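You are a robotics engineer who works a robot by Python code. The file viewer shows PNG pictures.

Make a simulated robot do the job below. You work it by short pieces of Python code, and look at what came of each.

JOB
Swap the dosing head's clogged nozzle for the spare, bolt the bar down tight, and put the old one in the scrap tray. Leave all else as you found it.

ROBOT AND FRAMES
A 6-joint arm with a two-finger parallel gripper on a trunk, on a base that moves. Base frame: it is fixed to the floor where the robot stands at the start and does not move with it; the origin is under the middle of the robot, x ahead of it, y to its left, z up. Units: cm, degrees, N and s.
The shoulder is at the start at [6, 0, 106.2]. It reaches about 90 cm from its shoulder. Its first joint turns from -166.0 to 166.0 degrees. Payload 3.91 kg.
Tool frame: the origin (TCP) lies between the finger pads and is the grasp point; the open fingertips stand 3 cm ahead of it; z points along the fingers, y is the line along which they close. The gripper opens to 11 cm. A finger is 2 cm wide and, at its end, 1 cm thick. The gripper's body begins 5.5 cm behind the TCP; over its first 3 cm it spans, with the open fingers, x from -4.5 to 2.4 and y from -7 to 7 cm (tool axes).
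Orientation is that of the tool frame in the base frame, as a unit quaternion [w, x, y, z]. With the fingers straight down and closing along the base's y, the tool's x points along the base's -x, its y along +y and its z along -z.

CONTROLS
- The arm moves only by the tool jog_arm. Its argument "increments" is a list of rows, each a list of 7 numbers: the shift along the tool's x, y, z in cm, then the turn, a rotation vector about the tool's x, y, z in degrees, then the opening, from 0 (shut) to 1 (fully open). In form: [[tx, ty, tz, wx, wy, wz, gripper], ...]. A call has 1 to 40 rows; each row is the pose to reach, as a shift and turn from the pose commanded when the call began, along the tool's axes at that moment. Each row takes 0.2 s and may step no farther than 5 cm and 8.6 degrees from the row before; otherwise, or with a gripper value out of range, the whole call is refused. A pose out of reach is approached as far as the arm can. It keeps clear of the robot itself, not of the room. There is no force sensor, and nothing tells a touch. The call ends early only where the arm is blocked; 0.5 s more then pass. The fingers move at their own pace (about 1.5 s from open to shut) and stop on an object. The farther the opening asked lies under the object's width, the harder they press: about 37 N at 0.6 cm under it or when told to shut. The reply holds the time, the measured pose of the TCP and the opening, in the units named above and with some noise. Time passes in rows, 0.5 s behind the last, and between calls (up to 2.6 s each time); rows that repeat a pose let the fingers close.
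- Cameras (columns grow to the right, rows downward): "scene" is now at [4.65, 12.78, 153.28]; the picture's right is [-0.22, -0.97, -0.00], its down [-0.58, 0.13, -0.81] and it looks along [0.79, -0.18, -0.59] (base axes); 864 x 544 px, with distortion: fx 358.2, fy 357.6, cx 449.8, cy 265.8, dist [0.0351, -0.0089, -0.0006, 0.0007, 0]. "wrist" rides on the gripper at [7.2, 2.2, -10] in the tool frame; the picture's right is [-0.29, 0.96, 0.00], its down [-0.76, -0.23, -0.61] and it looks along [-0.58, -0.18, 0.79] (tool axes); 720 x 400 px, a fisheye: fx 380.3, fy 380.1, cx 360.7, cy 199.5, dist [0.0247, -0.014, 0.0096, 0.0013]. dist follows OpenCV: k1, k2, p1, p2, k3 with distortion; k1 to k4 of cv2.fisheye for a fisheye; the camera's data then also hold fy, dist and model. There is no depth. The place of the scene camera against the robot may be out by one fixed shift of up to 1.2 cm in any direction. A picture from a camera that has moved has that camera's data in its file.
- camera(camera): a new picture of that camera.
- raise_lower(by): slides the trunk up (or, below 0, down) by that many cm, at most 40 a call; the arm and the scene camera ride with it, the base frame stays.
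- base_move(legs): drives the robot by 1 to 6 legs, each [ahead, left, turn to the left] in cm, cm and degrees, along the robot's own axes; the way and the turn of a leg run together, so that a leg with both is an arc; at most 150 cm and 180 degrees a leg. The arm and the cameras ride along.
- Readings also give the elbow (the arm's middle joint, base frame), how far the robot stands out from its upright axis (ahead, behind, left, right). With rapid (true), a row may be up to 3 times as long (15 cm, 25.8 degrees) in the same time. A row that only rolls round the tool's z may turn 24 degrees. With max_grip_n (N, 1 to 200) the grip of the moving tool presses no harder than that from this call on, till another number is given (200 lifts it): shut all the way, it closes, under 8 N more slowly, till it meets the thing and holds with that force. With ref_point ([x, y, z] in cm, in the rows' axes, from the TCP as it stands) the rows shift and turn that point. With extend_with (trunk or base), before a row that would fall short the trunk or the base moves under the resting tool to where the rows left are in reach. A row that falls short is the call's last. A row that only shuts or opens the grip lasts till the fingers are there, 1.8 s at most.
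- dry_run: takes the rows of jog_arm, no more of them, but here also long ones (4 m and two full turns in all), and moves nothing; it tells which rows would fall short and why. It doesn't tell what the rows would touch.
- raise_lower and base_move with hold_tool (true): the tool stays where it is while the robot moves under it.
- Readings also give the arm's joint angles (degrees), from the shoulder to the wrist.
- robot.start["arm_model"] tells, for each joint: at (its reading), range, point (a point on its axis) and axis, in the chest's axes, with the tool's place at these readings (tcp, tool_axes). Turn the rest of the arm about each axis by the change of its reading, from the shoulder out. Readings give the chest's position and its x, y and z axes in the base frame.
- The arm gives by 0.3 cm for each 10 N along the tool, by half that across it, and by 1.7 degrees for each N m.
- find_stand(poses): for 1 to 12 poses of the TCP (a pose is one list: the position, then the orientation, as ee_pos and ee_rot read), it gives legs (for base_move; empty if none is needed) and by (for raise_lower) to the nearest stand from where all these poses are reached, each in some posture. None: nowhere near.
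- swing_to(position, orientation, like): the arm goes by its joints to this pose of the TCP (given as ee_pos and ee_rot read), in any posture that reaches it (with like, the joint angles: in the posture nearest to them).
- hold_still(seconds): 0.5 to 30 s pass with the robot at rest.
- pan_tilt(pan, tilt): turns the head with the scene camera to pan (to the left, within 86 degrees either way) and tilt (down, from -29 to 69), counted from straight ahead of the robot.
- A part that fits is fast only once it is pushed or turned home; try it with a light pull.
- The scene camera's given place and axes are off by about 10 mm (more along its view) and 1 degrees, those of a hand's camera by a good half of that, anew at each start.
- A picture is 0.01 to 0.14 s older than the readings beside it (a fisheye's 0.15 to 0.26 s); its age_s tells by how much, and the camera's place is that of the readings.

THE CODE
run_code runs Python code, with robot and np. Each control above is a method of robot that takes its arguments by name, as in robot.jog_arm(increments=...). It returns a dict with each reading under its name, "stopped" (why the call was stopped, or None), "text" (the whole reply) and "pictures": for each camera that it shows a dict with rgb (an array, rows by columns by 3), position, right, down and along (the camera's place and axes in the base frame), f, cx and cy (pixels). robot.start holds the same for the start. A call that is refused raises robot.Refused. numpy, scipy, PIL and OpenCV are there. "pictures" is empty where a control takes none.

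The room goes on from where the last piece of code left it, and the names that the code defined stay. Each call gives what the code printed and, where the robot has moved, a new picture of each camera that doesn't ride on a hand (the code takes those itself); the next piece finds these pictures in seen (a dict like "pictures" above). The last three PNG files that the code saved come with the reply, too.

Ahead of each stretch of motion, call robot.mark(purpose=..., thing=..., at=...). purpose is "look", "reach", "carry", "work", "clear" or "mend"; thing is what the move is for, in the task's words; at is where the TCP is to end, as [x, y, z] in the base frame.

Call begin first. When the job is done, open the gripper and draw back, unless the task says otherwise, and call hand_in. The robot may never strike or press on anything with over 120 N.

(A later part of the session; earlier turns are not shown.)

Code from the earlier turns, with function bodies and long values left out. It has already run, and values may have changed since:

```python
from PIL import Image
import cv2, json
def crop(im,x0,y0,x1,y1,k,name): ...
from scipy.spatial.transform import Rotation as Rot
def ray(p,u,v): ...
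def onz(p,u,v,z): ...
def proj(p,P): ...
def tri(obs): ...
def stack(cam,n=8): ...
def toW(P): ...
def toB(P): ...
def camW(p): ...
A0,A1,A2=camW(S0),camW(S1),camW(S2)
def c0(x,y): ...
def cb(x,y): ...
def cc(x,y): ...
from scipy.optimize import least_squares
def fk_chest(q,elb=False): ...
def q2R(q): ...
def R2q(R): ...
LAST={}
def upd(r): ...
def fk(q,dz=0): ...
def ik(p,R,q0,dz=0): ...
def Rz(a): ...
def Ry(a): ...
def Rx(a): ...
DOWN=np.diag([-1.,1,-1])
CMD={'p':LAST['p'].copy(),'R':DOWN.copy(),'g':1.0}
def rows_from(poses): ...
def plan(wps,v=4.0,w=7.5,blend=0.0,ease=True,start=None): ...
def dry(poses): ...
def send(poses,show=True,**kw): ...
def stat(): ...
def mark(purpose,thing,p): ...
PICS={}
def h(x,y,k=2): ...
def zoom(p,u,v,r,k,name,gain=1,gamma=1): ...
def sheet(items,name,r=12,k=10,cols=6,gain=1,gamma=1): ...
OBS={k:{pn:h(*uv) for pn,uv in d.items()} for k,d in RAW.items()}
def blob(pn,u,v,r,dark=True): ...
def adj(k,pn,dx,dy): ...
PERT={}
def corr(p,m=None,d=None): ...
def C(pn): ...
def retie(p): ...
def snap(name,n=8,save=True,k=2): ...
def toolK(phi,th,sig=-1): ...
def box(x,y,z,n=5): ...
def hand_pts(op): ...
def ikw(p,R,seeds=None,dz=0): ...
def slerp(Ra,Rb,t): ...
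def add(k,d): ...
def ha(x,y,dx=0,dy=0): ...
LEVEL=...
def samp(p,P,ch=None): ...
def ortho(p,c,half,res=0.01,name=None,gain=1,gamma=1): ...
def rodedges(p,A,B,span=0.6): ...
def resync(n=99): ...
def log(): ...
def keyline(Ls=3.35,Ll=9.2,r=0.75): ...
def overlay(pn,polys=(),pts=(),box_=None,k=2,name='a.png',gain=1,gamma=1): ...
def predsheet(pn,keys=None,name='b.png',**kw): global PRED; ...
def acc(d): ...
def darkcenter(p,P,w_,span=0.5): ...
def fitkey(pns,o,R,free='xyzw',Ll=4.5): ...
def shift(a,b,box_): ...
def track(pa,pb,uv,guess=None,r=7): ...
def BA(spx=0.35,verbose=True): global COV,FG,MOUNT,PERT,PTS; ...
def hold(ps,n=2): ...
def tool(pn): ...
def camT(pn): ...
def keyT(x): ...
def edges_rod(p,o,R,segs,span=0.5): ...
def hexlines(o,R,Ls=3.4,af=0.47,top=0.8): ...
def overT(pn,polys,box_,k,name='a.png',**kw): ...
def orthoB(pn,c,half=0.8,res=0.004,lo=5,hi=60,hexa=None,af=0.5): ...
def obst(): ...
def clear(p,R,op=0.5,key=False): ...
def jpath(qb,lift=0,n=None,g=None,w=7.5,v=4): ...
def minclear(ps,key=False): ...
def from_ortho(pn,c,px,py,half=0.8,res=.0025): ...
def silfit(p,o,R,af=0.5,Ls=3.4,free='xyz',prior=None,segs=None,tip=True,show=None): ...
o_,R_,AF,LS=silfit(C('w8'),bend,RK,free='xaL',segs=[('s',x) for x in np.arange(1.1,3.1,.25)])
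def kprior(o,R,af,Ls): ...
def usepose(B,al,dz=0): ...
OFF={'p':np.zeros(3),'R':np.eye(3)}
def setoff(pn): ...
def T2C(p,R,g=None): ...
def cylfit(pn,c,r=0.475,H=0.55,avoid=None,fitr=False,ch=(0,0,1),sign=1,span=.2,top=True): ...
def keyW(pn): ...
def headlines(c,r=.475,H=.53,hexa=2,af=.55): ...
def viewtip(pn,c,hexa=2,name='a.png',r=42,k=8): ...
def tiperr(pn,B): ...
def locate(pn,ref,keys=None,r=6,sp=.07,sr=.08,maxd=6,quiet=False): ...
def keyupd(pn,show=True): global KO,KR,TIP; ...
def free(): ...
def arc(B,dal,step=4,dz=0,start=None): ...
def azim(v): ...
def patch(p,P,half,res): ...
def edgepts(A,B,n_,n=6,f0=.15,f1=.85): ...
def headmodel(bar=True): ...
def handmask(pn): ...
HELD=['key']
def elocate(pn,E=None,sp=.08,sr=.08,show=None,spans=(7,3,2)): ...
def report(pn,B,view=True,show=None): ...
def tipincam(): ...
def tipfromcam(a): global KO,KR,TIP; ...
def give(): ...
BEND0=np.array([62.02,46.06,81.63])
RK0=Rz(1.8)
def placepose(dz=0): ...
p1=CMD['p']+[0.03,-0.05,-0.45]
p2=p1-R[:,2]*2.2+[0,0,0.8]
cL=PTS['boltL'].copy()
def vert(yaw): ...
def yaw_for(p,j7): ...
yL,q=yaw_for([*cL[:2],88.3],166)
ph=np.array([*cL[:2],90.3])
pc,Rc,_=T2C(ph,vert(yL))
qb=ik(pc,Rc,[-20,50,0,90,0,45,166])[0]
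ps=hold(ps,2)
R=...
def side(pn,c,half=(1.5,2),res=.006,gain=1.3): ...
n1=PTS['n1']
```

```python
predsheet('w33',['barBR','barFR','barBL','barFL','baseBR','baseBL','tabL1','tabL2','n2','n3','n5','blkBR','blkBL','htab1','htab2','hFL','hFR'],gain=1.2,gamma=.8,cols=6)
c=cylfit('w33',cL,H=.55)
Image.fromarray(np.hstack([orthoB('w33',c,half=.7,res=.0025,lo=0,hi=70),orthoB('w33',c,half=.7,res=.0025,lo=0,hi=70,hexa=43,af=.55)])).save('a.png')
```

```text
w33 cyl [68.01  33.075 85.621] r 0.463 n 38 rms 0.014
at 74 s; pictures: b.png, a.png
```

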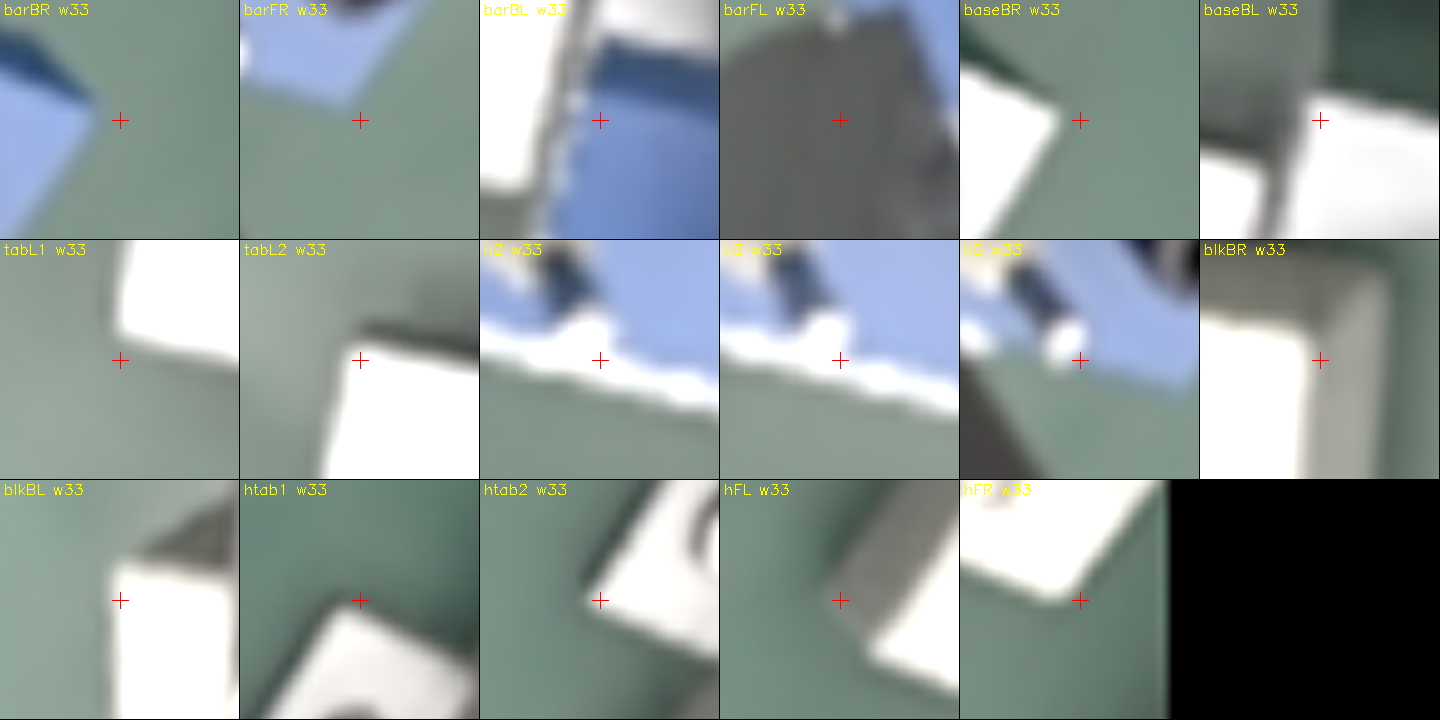

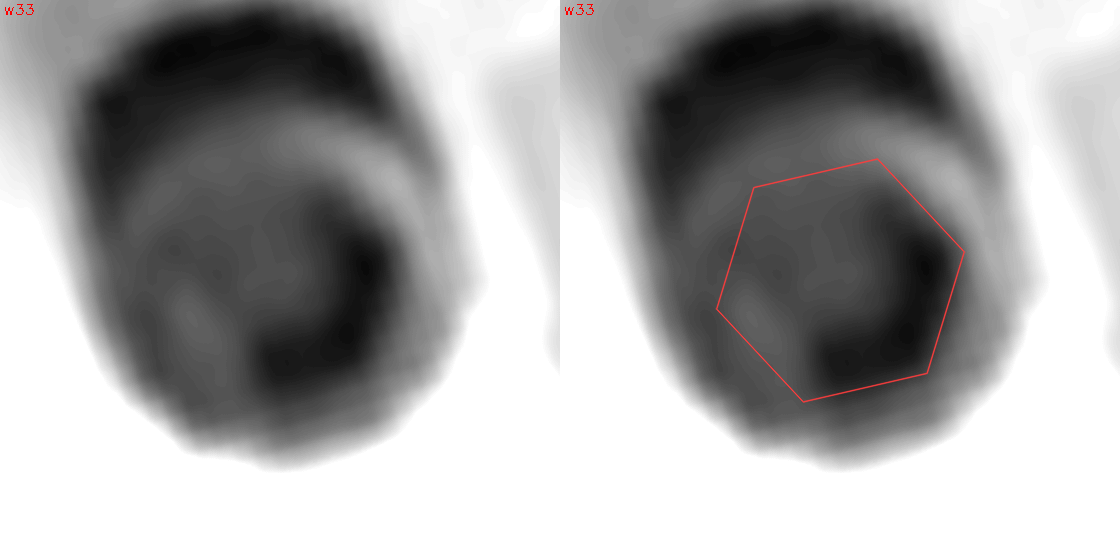

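```python
acc({'barBR':(-23,-11),'barFR':(-15,-12),'barBL':(-22,-32),'baseBR':(-20,-8),'baseBL':(-12,-27),'tabL1':(-5,-27),'tabL2':(-11,-20),'n2':(-13,-20),'n3':(-16,-21),'n5':(-16,-16),'blkBR':(-8,-30),'blkBL':(-7,-37),'htab1':(-18,0),'htab2':(-15,2),'hFL':(-18,-2),'hFR':(-20,5)})
OBS['boltL']['w33']=tuple(proj(C('w33'),c)[0])
BA()
cL=PTS['boltL'].copy();cR=PTS['boltR'].copy();ZB=np.mean([PTS[k][2] for k in LEVEL[0]])
print('true-cmd',(tool('w33')[0]-CMD['p']).round(3),ZB)
```

```text
mount [ 0.13   0.306 -1.028 -0.617  0.756  0.411] sd [0.026 0.04  0.041 0.076 0.083 0.065]
fing [0.97 2.96 0.08] 1.0
w1 rms 0.11 worst hFR 0.23 [-0.021  0.016  0.031  0.041  0.047 -0.006]
w11 rms 0.22 worst barFL 0.64 [ 0.019 -0.079  0.003 -0.071 -0.017 -0.012]
w2 rms 0.26 worst hFL 0.63 [-0.012  0.004 -0.083 -0.003 -0.022  0.001]
w24 rms 0.18 worst baseFR 0.38 [ 0.089  0.032 -0.054 -0.036  0.005 -0.077]
w3 rms 0.21 worst hFR 0.47 [-0.009  0.112 -0.281  0.276  0.11  -0.105]
w33 rms 0.21 worst barBL 0.74 [-0.061 -0.075  0.069 -0.009 -0.01   0.228]
w4 rms 0.33 worst barFR 1.55 [ 0.074  0.007 -0.052 -0.154 -0.187 -0.114]
w5 rms 0.19 worst tabL1 0.52 [ 0.108 -0.044 -0.003 -0.032 -0.069 -0.106]
w6 rms 0.25 worst n1 0.58 [ 0.026 -0.181 -0.107 -0.349  0.228 -0.182]
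w7b rms 0.31 worst baseFR 0.75 [-0.025  0.054  0.078 -0.011  0.021 -0.1  ]
w8 rms 0.27 worst tabL2 0.56 [-0.059  0.01   0.054  0.004  0.01  -0.025]
w9 rms 0.12 worst tabL1 0.2 [ 0.04   0.046 -0.029  0.004  0.008  0.022]
post1 [71.94  0.37 82.29] [0.06 0.09 0.08]
post2 [72.07 -2.85 82.29] [0.06 0.11 0.08]
hFR [68.3  -4.15 80.99] [0.05 0.11 0.08]
hFL [67.91  5.69 80.07] [0.04 0.06 0.06]
hBR [74.26 -3.91 80.99] [0.07 0.11 0.08]
htab1 [72.01  8.13 80.18] [0.04 0.06 0.06]
htab2 [69.63  8.06 80.18] [0.04 0.06 0.06]
barBR [69.95 15.4  85.1 ] [0.04 0.04 0.05]
barFR [67.17 15.33 85.11] [0.03 0.04 0.05]
barBL [69.24 34.34 85.11] [0.03 0.03 0.04]
baseBR [71.07 15.42 83.4 ] [0.04 0.04 0.05]
baseFR [66.05 15.23 83.39] [0.04 0.04 0.05]
baseBL [70.35 34.41 83.39] [0.03 0.04 0.04]
n5 [68.4  19.23 87.4 ] [0.03 0.04 0.05]
n3 [68.21 24.81 87.41] [0.03 0.04 0.05]
n2 [68.1  27.61 87.41] [0.03 0.04 0.05]
n1 [68.   30.4  87.41] [0.03 0.04 0.04]
baseFL [65.34 34.21 83.38] [0.03 0.04 0.04]
barFL [66.47 34.24 85.1 ] [0.03 0.03 0.04]
tabL1 [66.59 36.43 80.43] [0.03 0.03 0.04]
tabL2 [68.96 36.52 80.47] [0.03 0.03 0.04]
blkBR [67.28 42.17 81.37] [0.04 0.04 0.04]
blkBL [67.04 47.32 81.4 ] [0.04 0.04 0.04]
keytip [71.04 46.38 81.72] [0.06 0.05 0.07]
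boltL [67.89 32.98 85.63] [0.03 0.03 0.04]
boltR [68.5  16.63 85.63] [0.03 0.04 0.05]
true-cmd [ 0.012 -0.041 -0.031] 85.10395230035392
at 74 s; pictures: none, as the robot has not moved
```

```python
OFF['p']=np.array([-0.01,0.03,0.02]);OFF['R']=Rot.from_rotvec(np.radians([.16,-.2,0])).as_matrix()
pg=np.array([*cL[:2],ZB+3.13]);pc,Rc,_=T2C(pg,vert(yL))
mark('reach','left bolt',pg)
ps=plan([(pc,Rc,0.135)],v=0.8)+[(pc,Rc,0.135),(pc,Rc,0.0)]
send(ps);snap('w34',n=8,save=False)
def viewgrip(pn,polys=(),name='a.png',b=(285,95,425,215),k=7,gain=2):
    return overlay(pn,polys,(),b,k,name,gain,.8)
locate('w34','w33');viewgrip('w34',headlines(cL,hexa=43));print('true-cmd',(tool('w34')[0]-CMD['p']).round(3))
```

```text
t 75.4 p [67.77 32.85 88.24] dp [-0.12 -0.16 -0.01] dR [-0.22  0.45 -0.16] grip 0.83 q [-20.4  51.8   0.   94.8   0.   33.4 166.3]
w34 pert [ 0.006  0.061 -0.033  0.061 -0.172 -0.019] {'hFL': 0.4, 'htab1': 0.1, 'htab2': 0.1, 'barBR': 0.2, 'barFR': 0.1, 'barBL': 0.9, 'baseBR': 0.0, 'baseBL': 0.1, 'n5': 0.2, 'n2': 0.9, 'tabL1': 0.2, 'tabL2': 0.2, 'blkBR': 0.2, 'blkBL': 0.1}
true-cmd [-0.112 -0.097 -0.047]
at 75 s; pictures: scene, a.png
```

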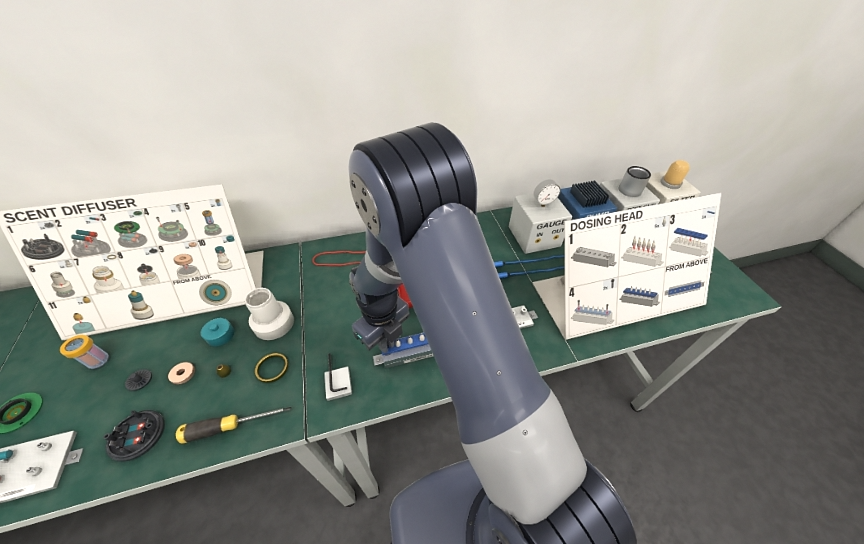

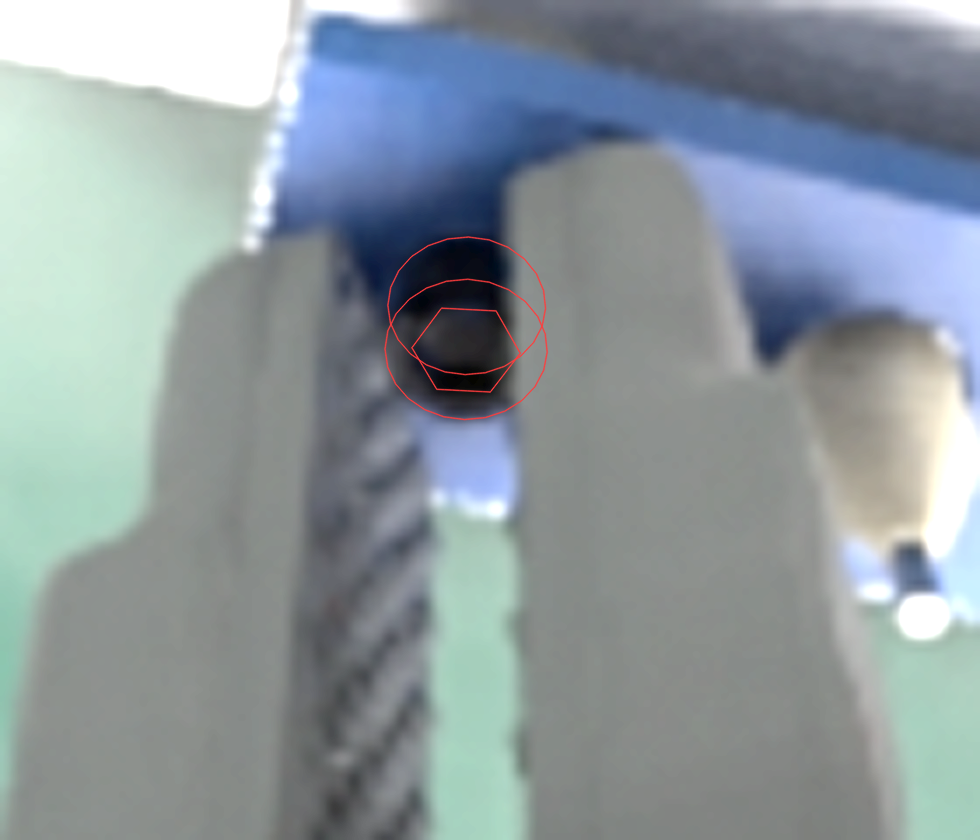

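```python
def roll(p,R,deg,g,dz=0,step=23.5,first=.5):
    n=int(np.ceil(abs(deg)/step+2*(1-first)));wts=np.r_[first,np.ones(n-2),first];f=np.cumsum(wts)/wts.sum()
    return [(p+[0,0,dz*t],R@Rz(-deg*t),g) for t in f]
def rows_from(poses):
    p0,R0=CMD['p'],CMD['R'];out=[];prev=np.zeros(3)
    for p,R,g in poses:
        rv=Rot.from_matrix(R0.T@R).as_rotvec();n=np.linalg.norm(rv)
        if n>1e-6: rv=min([rv*(1+k*2*np.pi/n) for k in(-1,0,1)],key=lambda v:np.linalg.norm(v-prev))
        prev=rv;out.append([*map(float,np.round(R0.T@(p-p0),6)),*map(float,np.round(np.degrees(rv),6)),float(np.clip(g,0,1))])
    return out
ps=roll(CMD['p'],CMD['R'],332,0,dz=0.08)
mark('work','left bolt, unscrew by hand',ps[-1][0])
try: send(ps)
except robot.Refused as ex:
    print(ex);send(roll(CMD['p'],CMD['R'],332,0))
snap('w35',n=8,save=False);viewgrip('w35',headlines(cL,hexa=43+332));
```

```text
t 79.2 p [67.76 33.07 88.21] dp [-0.12  0.06 -0.12] dR [-0.06  0.51  0.38] grip 0.82 q [ -20.3   51.8    0.    94.6    0.4   33.8 -166.6]
at 79 s; pictures: scene, a.png
```

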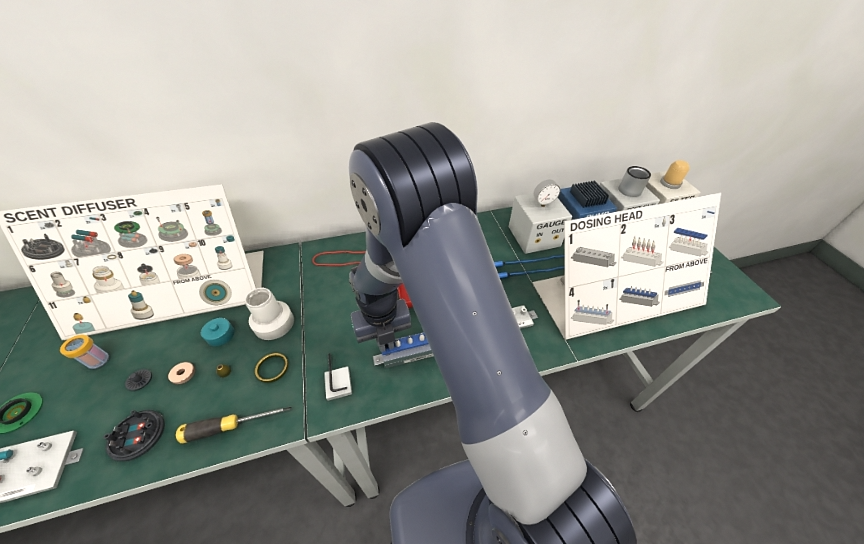

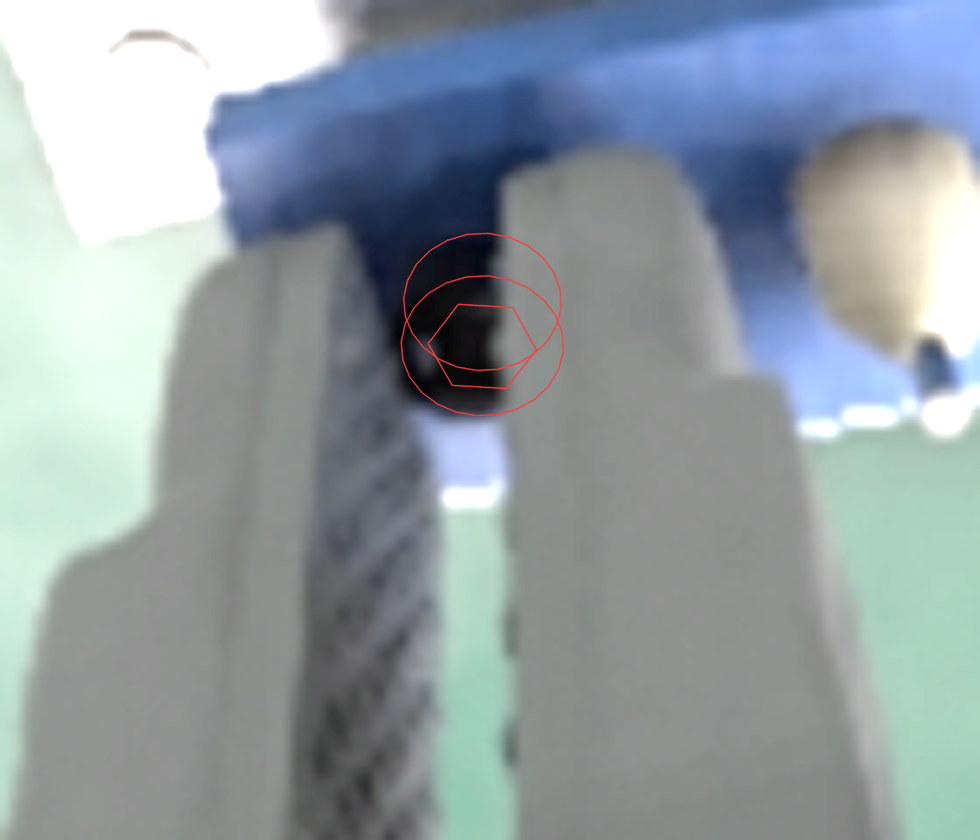

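```python
p=CMD['p'].copy();R=CMD['R'];go=0.128
ps=[(p,R,go)]+roll(p,R,-332,go)
send(hold(ps,1));snap('w36',n=16,save=False);locate('w36','w33')
viewgrip('w36',[],gain=3);print('true-cmd',(tool('w36')[0]-CMD['p']).round(3))
Image.fromarray(np.hstack([orthoB('w36',cL+[0,0,z],half=.8,res=.003,lo=0,hi=50,hexa=a,af=.55) for z,a in((0,None),(0.1,15))])).save('b.png')
```

```text
t 83.5 p [68.02 32.99 88.29] dp [ 0.14 -0.02 -0.04] dR [-0.07  0.28  0.07] grip 1.46 q [-20.3  51.9   0.   94.6   0.3  33.5 165.9]
w36 pert [-0.176 -0.059 -0.112  0.06  -0.008 -0.325] {'hFL': 0.4, 'htab1': 0.1, 'htab2': 0.2, 'barBR': 0.1, 'barFR': 0.3, 'barBL': 1.3, 'baseBR': 0.1, 'baseBL': 0.3, 'n5': 0.2, 'n3': 7.0, 'n2': 0.9, 'tabL1': 0.3, 'tabL2': 0.1, 'blkBR': 0.2, 'blkBL': 0.2}
true-cmd [-0.04  -0.082 -0.155]
at 83 s; pictures: scene, a.png, b.png
```

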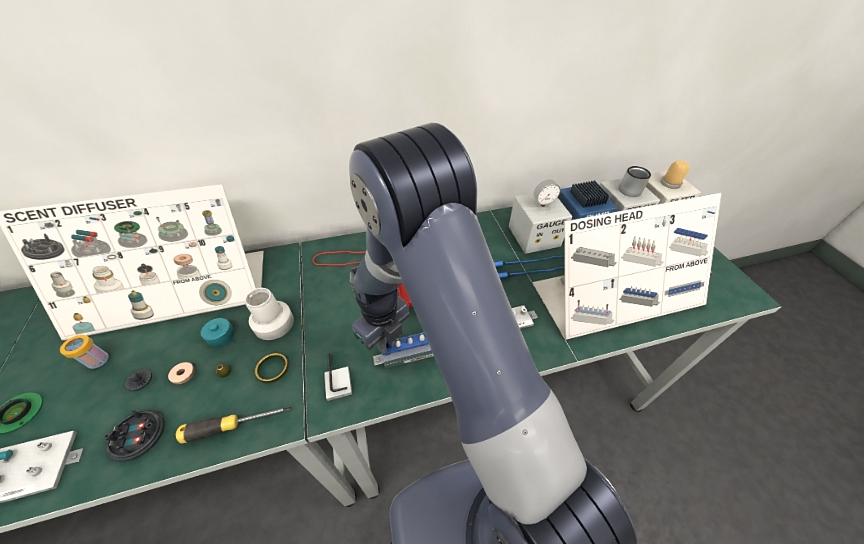

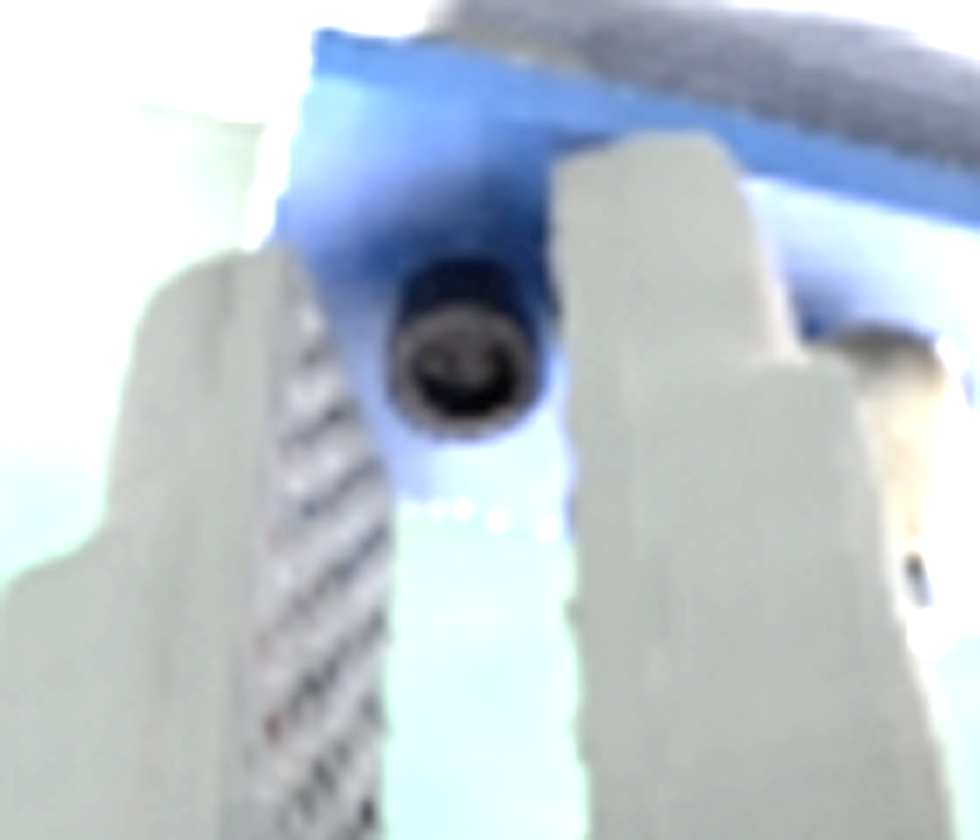

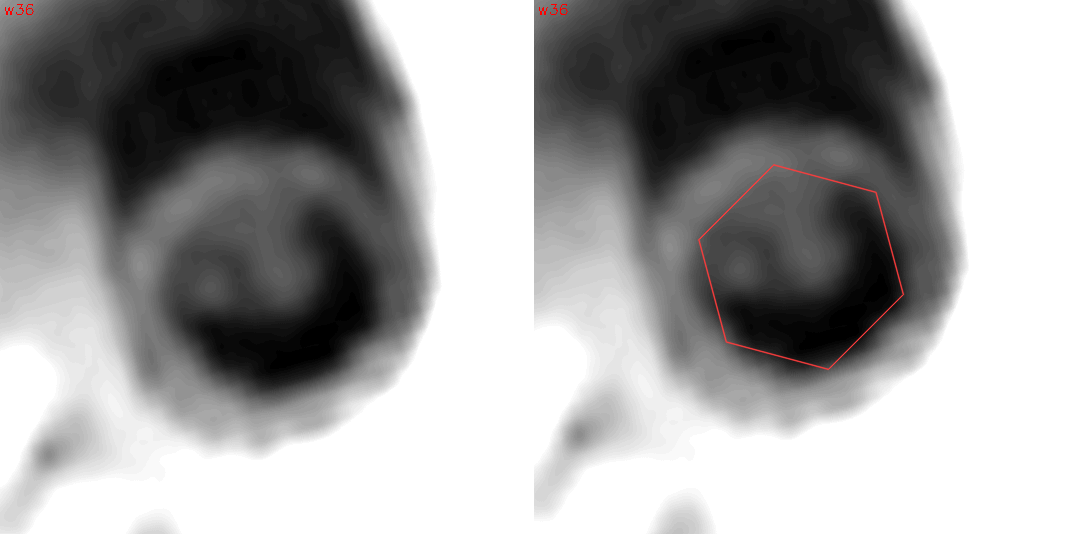

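```python
LM=['barBR','barFR','barBL','barFL','baseBR','baseFR','baseBL','baseFL','tabL1','tabL2','n2','n3','blkBR','blkBL','htab1','htab2','hFL','hFR','post1','post2']
def relloc(pn,ref,keys=LM,r=6,sp=.1,sr=.15,maxd=9):
    """camera place of pn against a reference picture taken at the same wrist angle"""
    PERT[pn]=np.zeros(6);K=[];UV=[];m0,m1=handmask(ref),handmask(pn)
    for k in keys:
        P=PTS[k] if isinstance(k,str) else k
        a=proj(C(ref),P)[0];g=proj(C(pn),P)[0]
        if not all(r+1<x[0]<718-r and r+1<x[1]<390 for x in(a,g)) or (P-C(pn)['position'])@C(pn)['along']<1: continue
        if m0[int(a[1])-4:int(a[1])+5,int(a[0])-4:int(a[0])+5].any() or m1[int(g[1]),int(g[0])]: continue
        t=np.array(track(ref,pn,a,g,r=r))
        if np.abs(t-g).max()<maxd: K.append(P);UV.append(t)
    X=np.array(K);UV=np.array(UV)
    o=least_squares(lambda d:np.r_[((proj(corr(PICS[pn],None,d),X)-UV)/.25).ravel(),d[:3]/sp,d[3:]/sr],np.zeros(6),loss='soft_l1');PERT[pn]=o.x
    return len(K),float(np.median(np.abs(o.fun[:-6]))*.25)
def stroke(tag,ref,pull=.36,pitch=.095,deg=332):
    p=CMD['p'].copy();R=CMD['R']
    send([(p,R,0.0)]+roll(p,R,deg,0,dz=pull),show=False)
    snap(tag,n=6,save=False);n=relloc(tag,ref)
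    print(tag,'t',LAST['clock'],'grip',LAST['grip_width'],'start z',p[2].round(2),'rise by reading',(LAST['p'][2]-p[2]).round(2),'by picture',(tool(tag)[0][2]-p[2]).round(2),n,'xy',(tool(tag)[0]-CMD['p'])[:2].round(2),'roll give',Rot.from_matrix(LAST['R']@CMD['R'].T).as_rotvec(degrees=True)[2].round(2))
    return p
def back(p,pitch=.095,deg=332,go=0.128):
    q=CMD['p'].copy();R=CMD['R'];send([(q,R,go)]+roll(q,R,-deg,go,dz=p[2]+pitch-q[2]),show=False)
p=stroke('sL2','w35');viewgrip('sL2',[],gain=3);
```

```text
sL2 t 87.5 grip 0.85 start z 88.33 rise by reading -0.12 by picture -0.04 (10, 1.3534762802550802) xy [ 0.12 -0.18] roll give 0.23
at 87 s; pictures: scene, a.png
```

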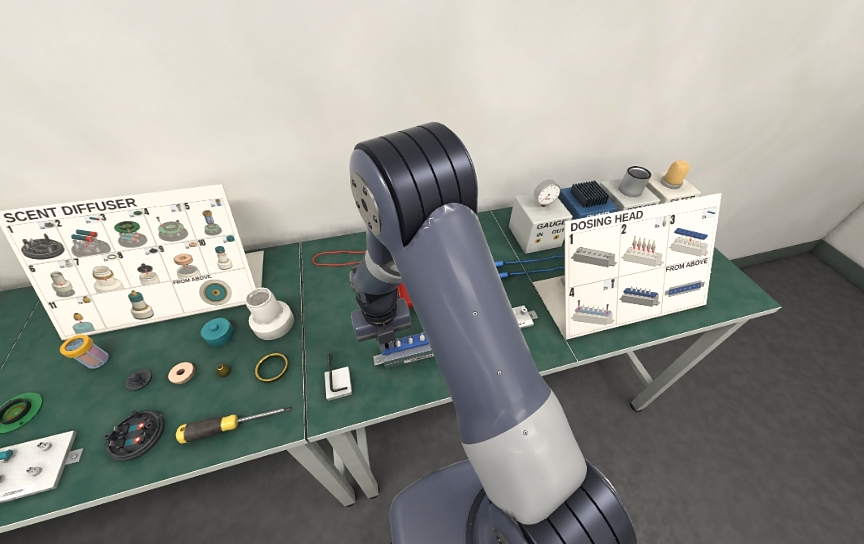

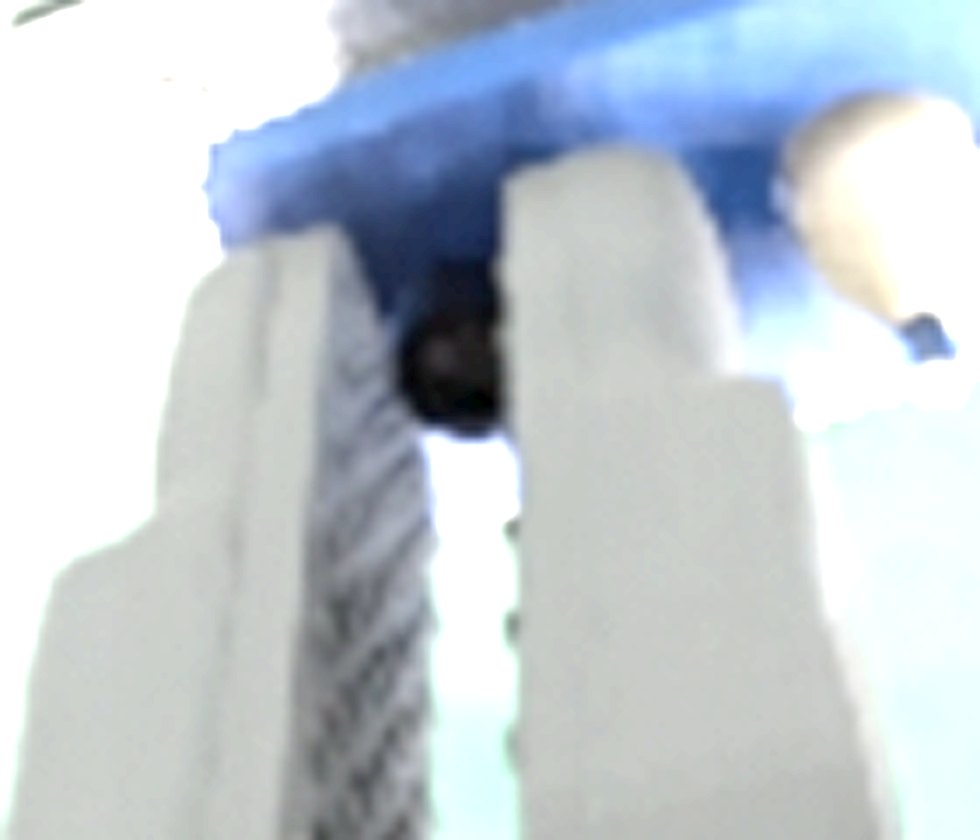

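```python
def stroke(tag,pull=.36,deg=332):
    p=CMD['p'].copy();R=CMD['R']
    send([(p,R,0.0)]+roll(p,R,deg,0,dz=pull),show=False);rise=LAST['p'][2]-p[2]
    print(tag,'t',LAST['clock'],'grip',LAST['grip_width'],'start z',p[2].round(2),'rise',rise.round(2),'xy',(LAST['p']-CMD['p'])[:2].round(2),'roll give',Rot.from_matrix(LAST['R']@CMD['R'].T).as_rotvec(degrees=True)[2].round(2))
    return p,rise
def headz(pn,B):
    """height of a bolt head that stands on the known axis"""
    c=cylfit(pn,B,H=.55,top=True,span=.3);p=C(pn);d=c-p['position'];t=((B-p['position'])[:2]@d[:2])/(d[:2]@d[:2]);P=p['position']+t*d
    print('head top z',P[2].round(2),'side',(P-B)[:2].round(2));return P[2]
freeL=False
for i in(3,4):
    back(p);p,rise=stroke(f'L{i}')
    if rise>0.17: freeL=True;break
if not freeL:
    back(p);upd(robot.hold_still(seconds=.5));snap('w37',n=12,save=False);print(relloc('w37','w36'));headz('w37',cL+[0,0,.38]);print('true-cmd',(tool('w37')[0]-CMD['p']).round(3))
    viewgrip('w37',headlines(cL+[0,0,.38]),gain=2.5)
```

```text
L3 t 95.6 grip 0.84 start z 88.43 rise 0.04 xy [-0.01 -0.02] roll give -0.03
L4 t 103.8 grip 0.87 start z 88.52 rise 0.03 xy [ 0.12 -0.05] roll give 0.23
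(13, 0.08445060065122334)
w37 cyl [67.89  32.989 86.01 ] r 0.475 n 36 rms 0.037
head top z 86.01 side [-0.    0.01]
true-cmd [ 0.02  -0.052 -0.059]
at 109 s; pictures: scene, a.png
```

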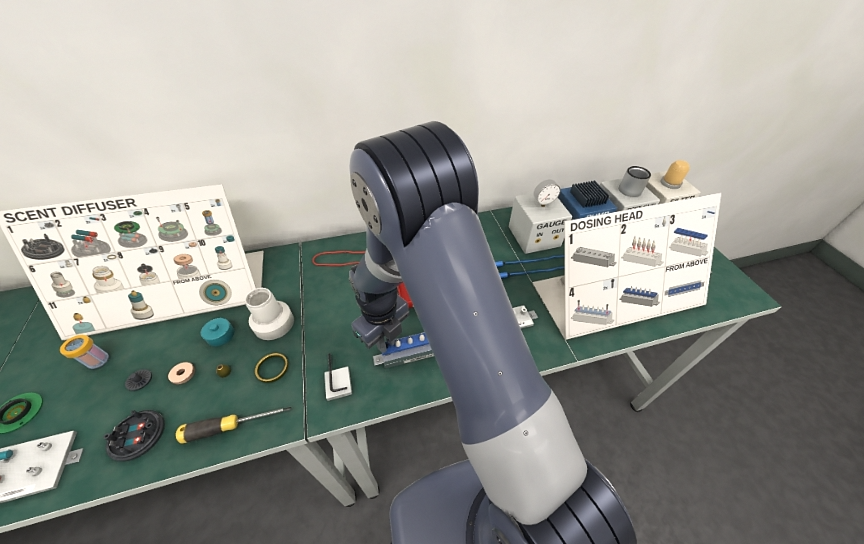

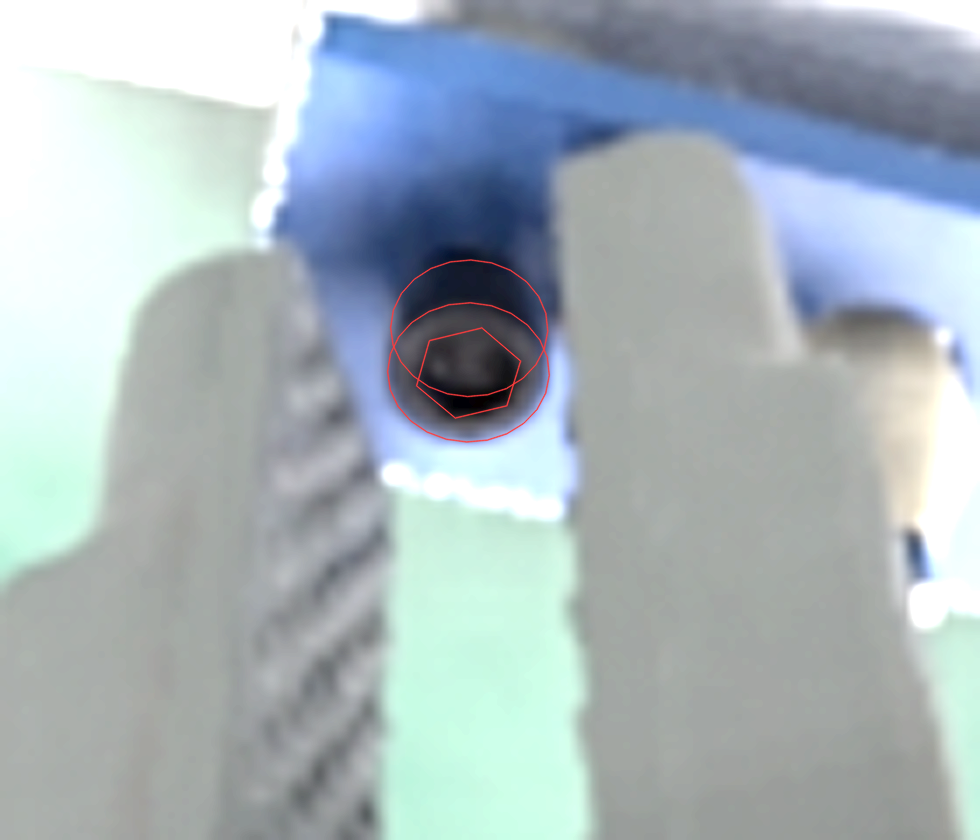

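```python
for i in range(5,9):
    if i>5: back(p)
    p,rise=stroke(f'L{i}')
    if rise>0.17: freeL=True;break
print(freeL)
snap('w38',n=8,save=False);viewgrip('w38',[],gain=2.5);
```

```text
L5 t 112.6 grip 0.86 start z 88.62 rise 0.45 xy [ 0.12 -0.17] roll give 0.23
True
at 113 s; pictures: scene, a.png
```

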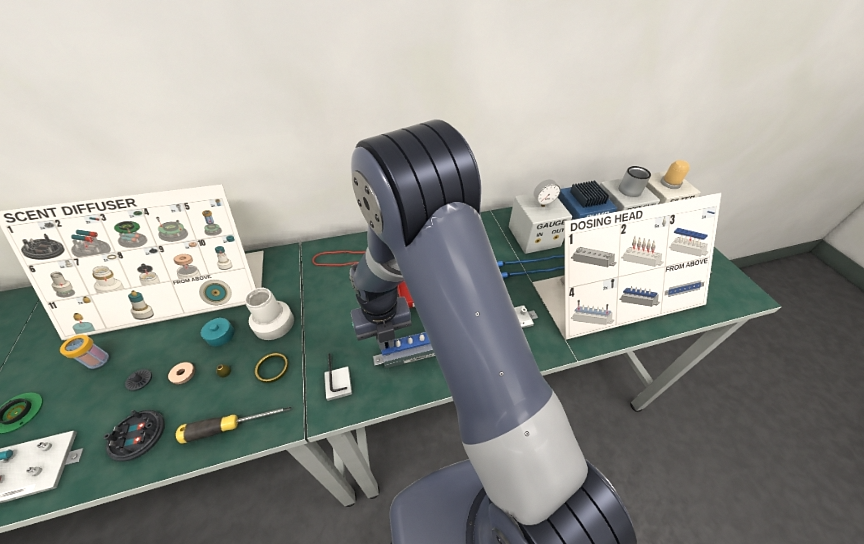

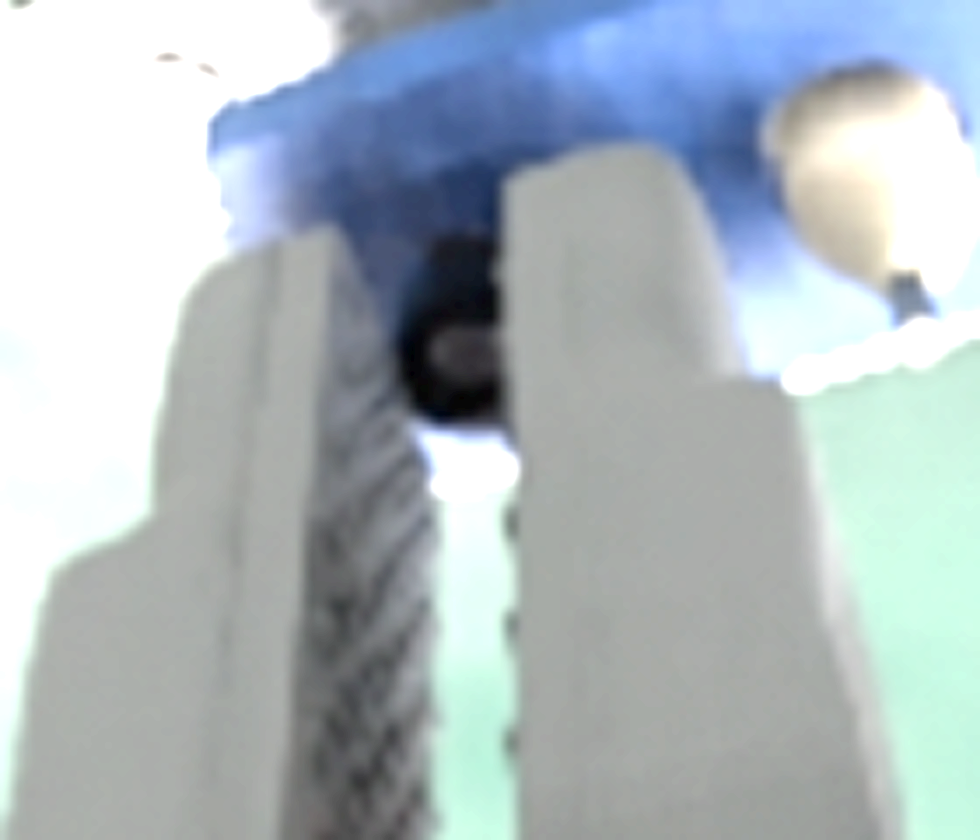

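```python
def vplan(wps,v=3.5,w=20,blend=.6,g=None,ease=True):
    """upright hand: waypoints (true position, roll since the start in degrees counter-clockwise, grip[, speed])"""
    P=[CMD['p'].copy()];A=[0];G=[CMD['g']];T=[0]
    for wp in wps:
        p,a,gg=wp[:3];P.append(np.array(p,float)+OFF['p']);A.append(A[-1] if a is None else a);G.append(G[-1] if gg is None else gg)
        T.append(T[-1]+max(np.linalg.norm(P[-1]-P[-2])/(wp[3] if len(wp)>3 else v),abs(A[-1]-A[-2])/w,1e-3))
    P=np.array(P);tot=T[-1];ra=min(2.0,tot);N=int(np.ceil(tot+ra));u=np.linspace(0,1,2001)
    fr=ra/(tot+ra);vel=np.clip(np.minimum(u,1-u)/fr,0,1);cum=np.cumsum(vel);cum=(cum-cum[0])/(cum[-1]-cum[0]);out=[]
    for t in np.interp(np.arange(1,N+1)/N,u,cum)*tot:
        b=max(min(blend,t,tot-t),0);tt=t+np.linspace(-b,b,9)
        out.append((np.array([np.interp(tt,T,P[:,k]).mean() for k in range(3)]),CMD['R']@Rz(-np.interp(tt,T,A).mean()),float(np.interp(t,T,G))))
    return out
def yawnow(): return (azim(-CMD['R'][:,0]))
def here(): return CMD['p']-OFF['p']
def droll(p,yaw):
    """roll that takes the hand to this yaw at p within the wrist's range"""
    q,_=ik(np.array(p),vert(0),[0,50,0,90,0,45,0]);j=(q[6]-yaw+180)%360-180
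    qn,_=ik(CMD['p'],CMD['R'],LAST['q']);d=-(j-qn[6])-(q[0]-qn[0]);y=(yaw-yawnow()-d+180)%360-180
    return d+y
p0=here();P2=PTS['post2'];ph=np.array([*P2[:2],P2[2]+3+3.2])
d=droll(ph,-90);print(d)
ps=vplan([(p0+[0,0,1.5],0,0,.7),(p0+[0,0,4.6],0,0,1.6),([70,12,94],d*.7,0),([71.5,-1.5,93.2],d,0),(ph,d,0,1.6)])
ps=hold(ps,2);print(len(ps),minclear(ps),dry(ps))
mark('carry','left bolt to its post',ph)
send(ps);snap('w39',n=12)
```

```text
-275.8805239511464
25 {'fing': ('bar', 1.1), 'body': ('card', 2.7), 'back': ('card', 2.7), 'cam': ('spare', 10.4)} every row is in reach
Traceback (most recent call last):
  File "code81", line 26, in <module>
    send(ps);snap('w39',n=12)
    ~~~~^^^^
  File "code9", line 45, in send
    r=upd(robot.jog_arm(increments=rows_from(ch),**kw))
          ~~~~~~~~~~~~~^^^^^^^^^^^^^^^^^^^^^^^^^^^^^^^
Refused: row 6 steps farther than a row can; nothing moved
at 113 s; pictures: scene
```

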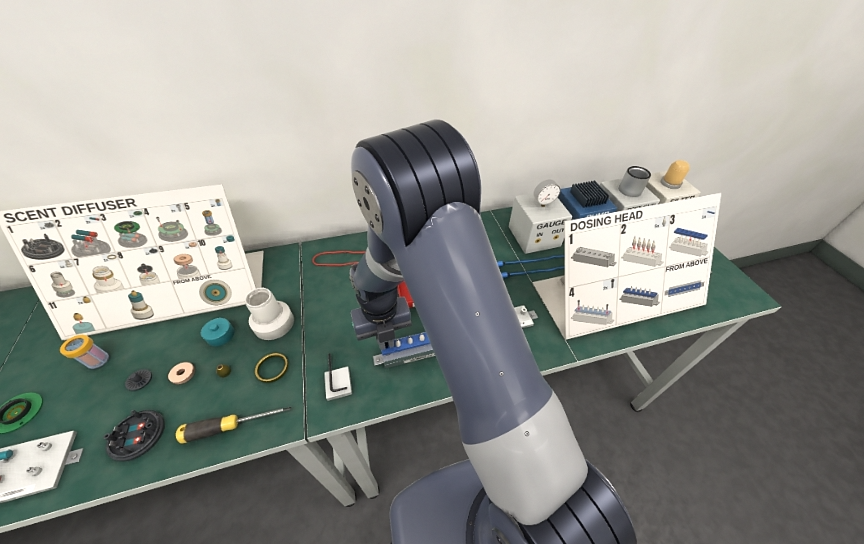

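```python
print(tri([(C('w24'),*h(1266,101)),(A2,576,194)]),tri([(C('w24'),*h(1103,148)),(C('w4'),*h(38,375)),(C('w3'),*h(100,312))]),tri([(C('w4'),*h(190,550)),(C('w3'),*h(280,517)),(C('w2'),*h(253,555))]),onz(C('w3'),*h(140,140),80.1),onz(C('w3'),*h(355,413),80.1))
ps=vplan([(p0+[0,0,1.5],0,0,.7),(p0+[0,0,4.6],0,0,1.6),([70,12,94],d*.7,0),([71.5,-1.5,93.2],d,0),(ph,d,0,1.6)],w=16)
ps=hold(ps,2);print(len(ps),minclear(ps))
```

```text
(array([ 77.25775998,  -9.66807704, 106.07642511]), [np.float64(0.41268066989043867), np.float64(0.412680669890453)]) (array([66.3442798 ,  6.26337227, 97.74066271]), [np.float64(4.221149879388597), np.float64(3.640357457407278), np.float64(1.9570243789046529)]) (array([ 81.0779307 , -18.71882177,  79.83081692]), [np.float64(0.12113181851894364), np.float64(0.06160121306083889), np.float64(0.061072075808938135)]) [ 62.6182578  -10.41917335  80.1       ] [77.19361295 -9.61651465 80.1       ]
29 {'fing': ('bar', 1.1), 'body': ('card', 2.7), 'back': ('card', 2.7), 'cam': ('spare', 10.4)}
at 113 s; pictures: none, as the robot has not moved
```

```python
mark('carry','left bolt to its post',ph)
send(ps,rapid=True);snap('w39',n=12)
predsheet('w39',['post1','post2','hFR','hFL','hBR','htab1','htab2'],gain=1.0,gamma=.9,cols=6)
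viewgrip('w39',[],gain=2,b=(285,50,425,200));
```

```text
t 119.1 p [72.22 -2.9  88.58] dp [ 0.16 -0.09  0.07] dR [ 0.08 -0.14  0.14] grip 0.86 q [25.1 56.9  0.  81.1  0.5 42.  64.2]
at 119 s; pictures: scene, w39.png, b.png, a.png
```

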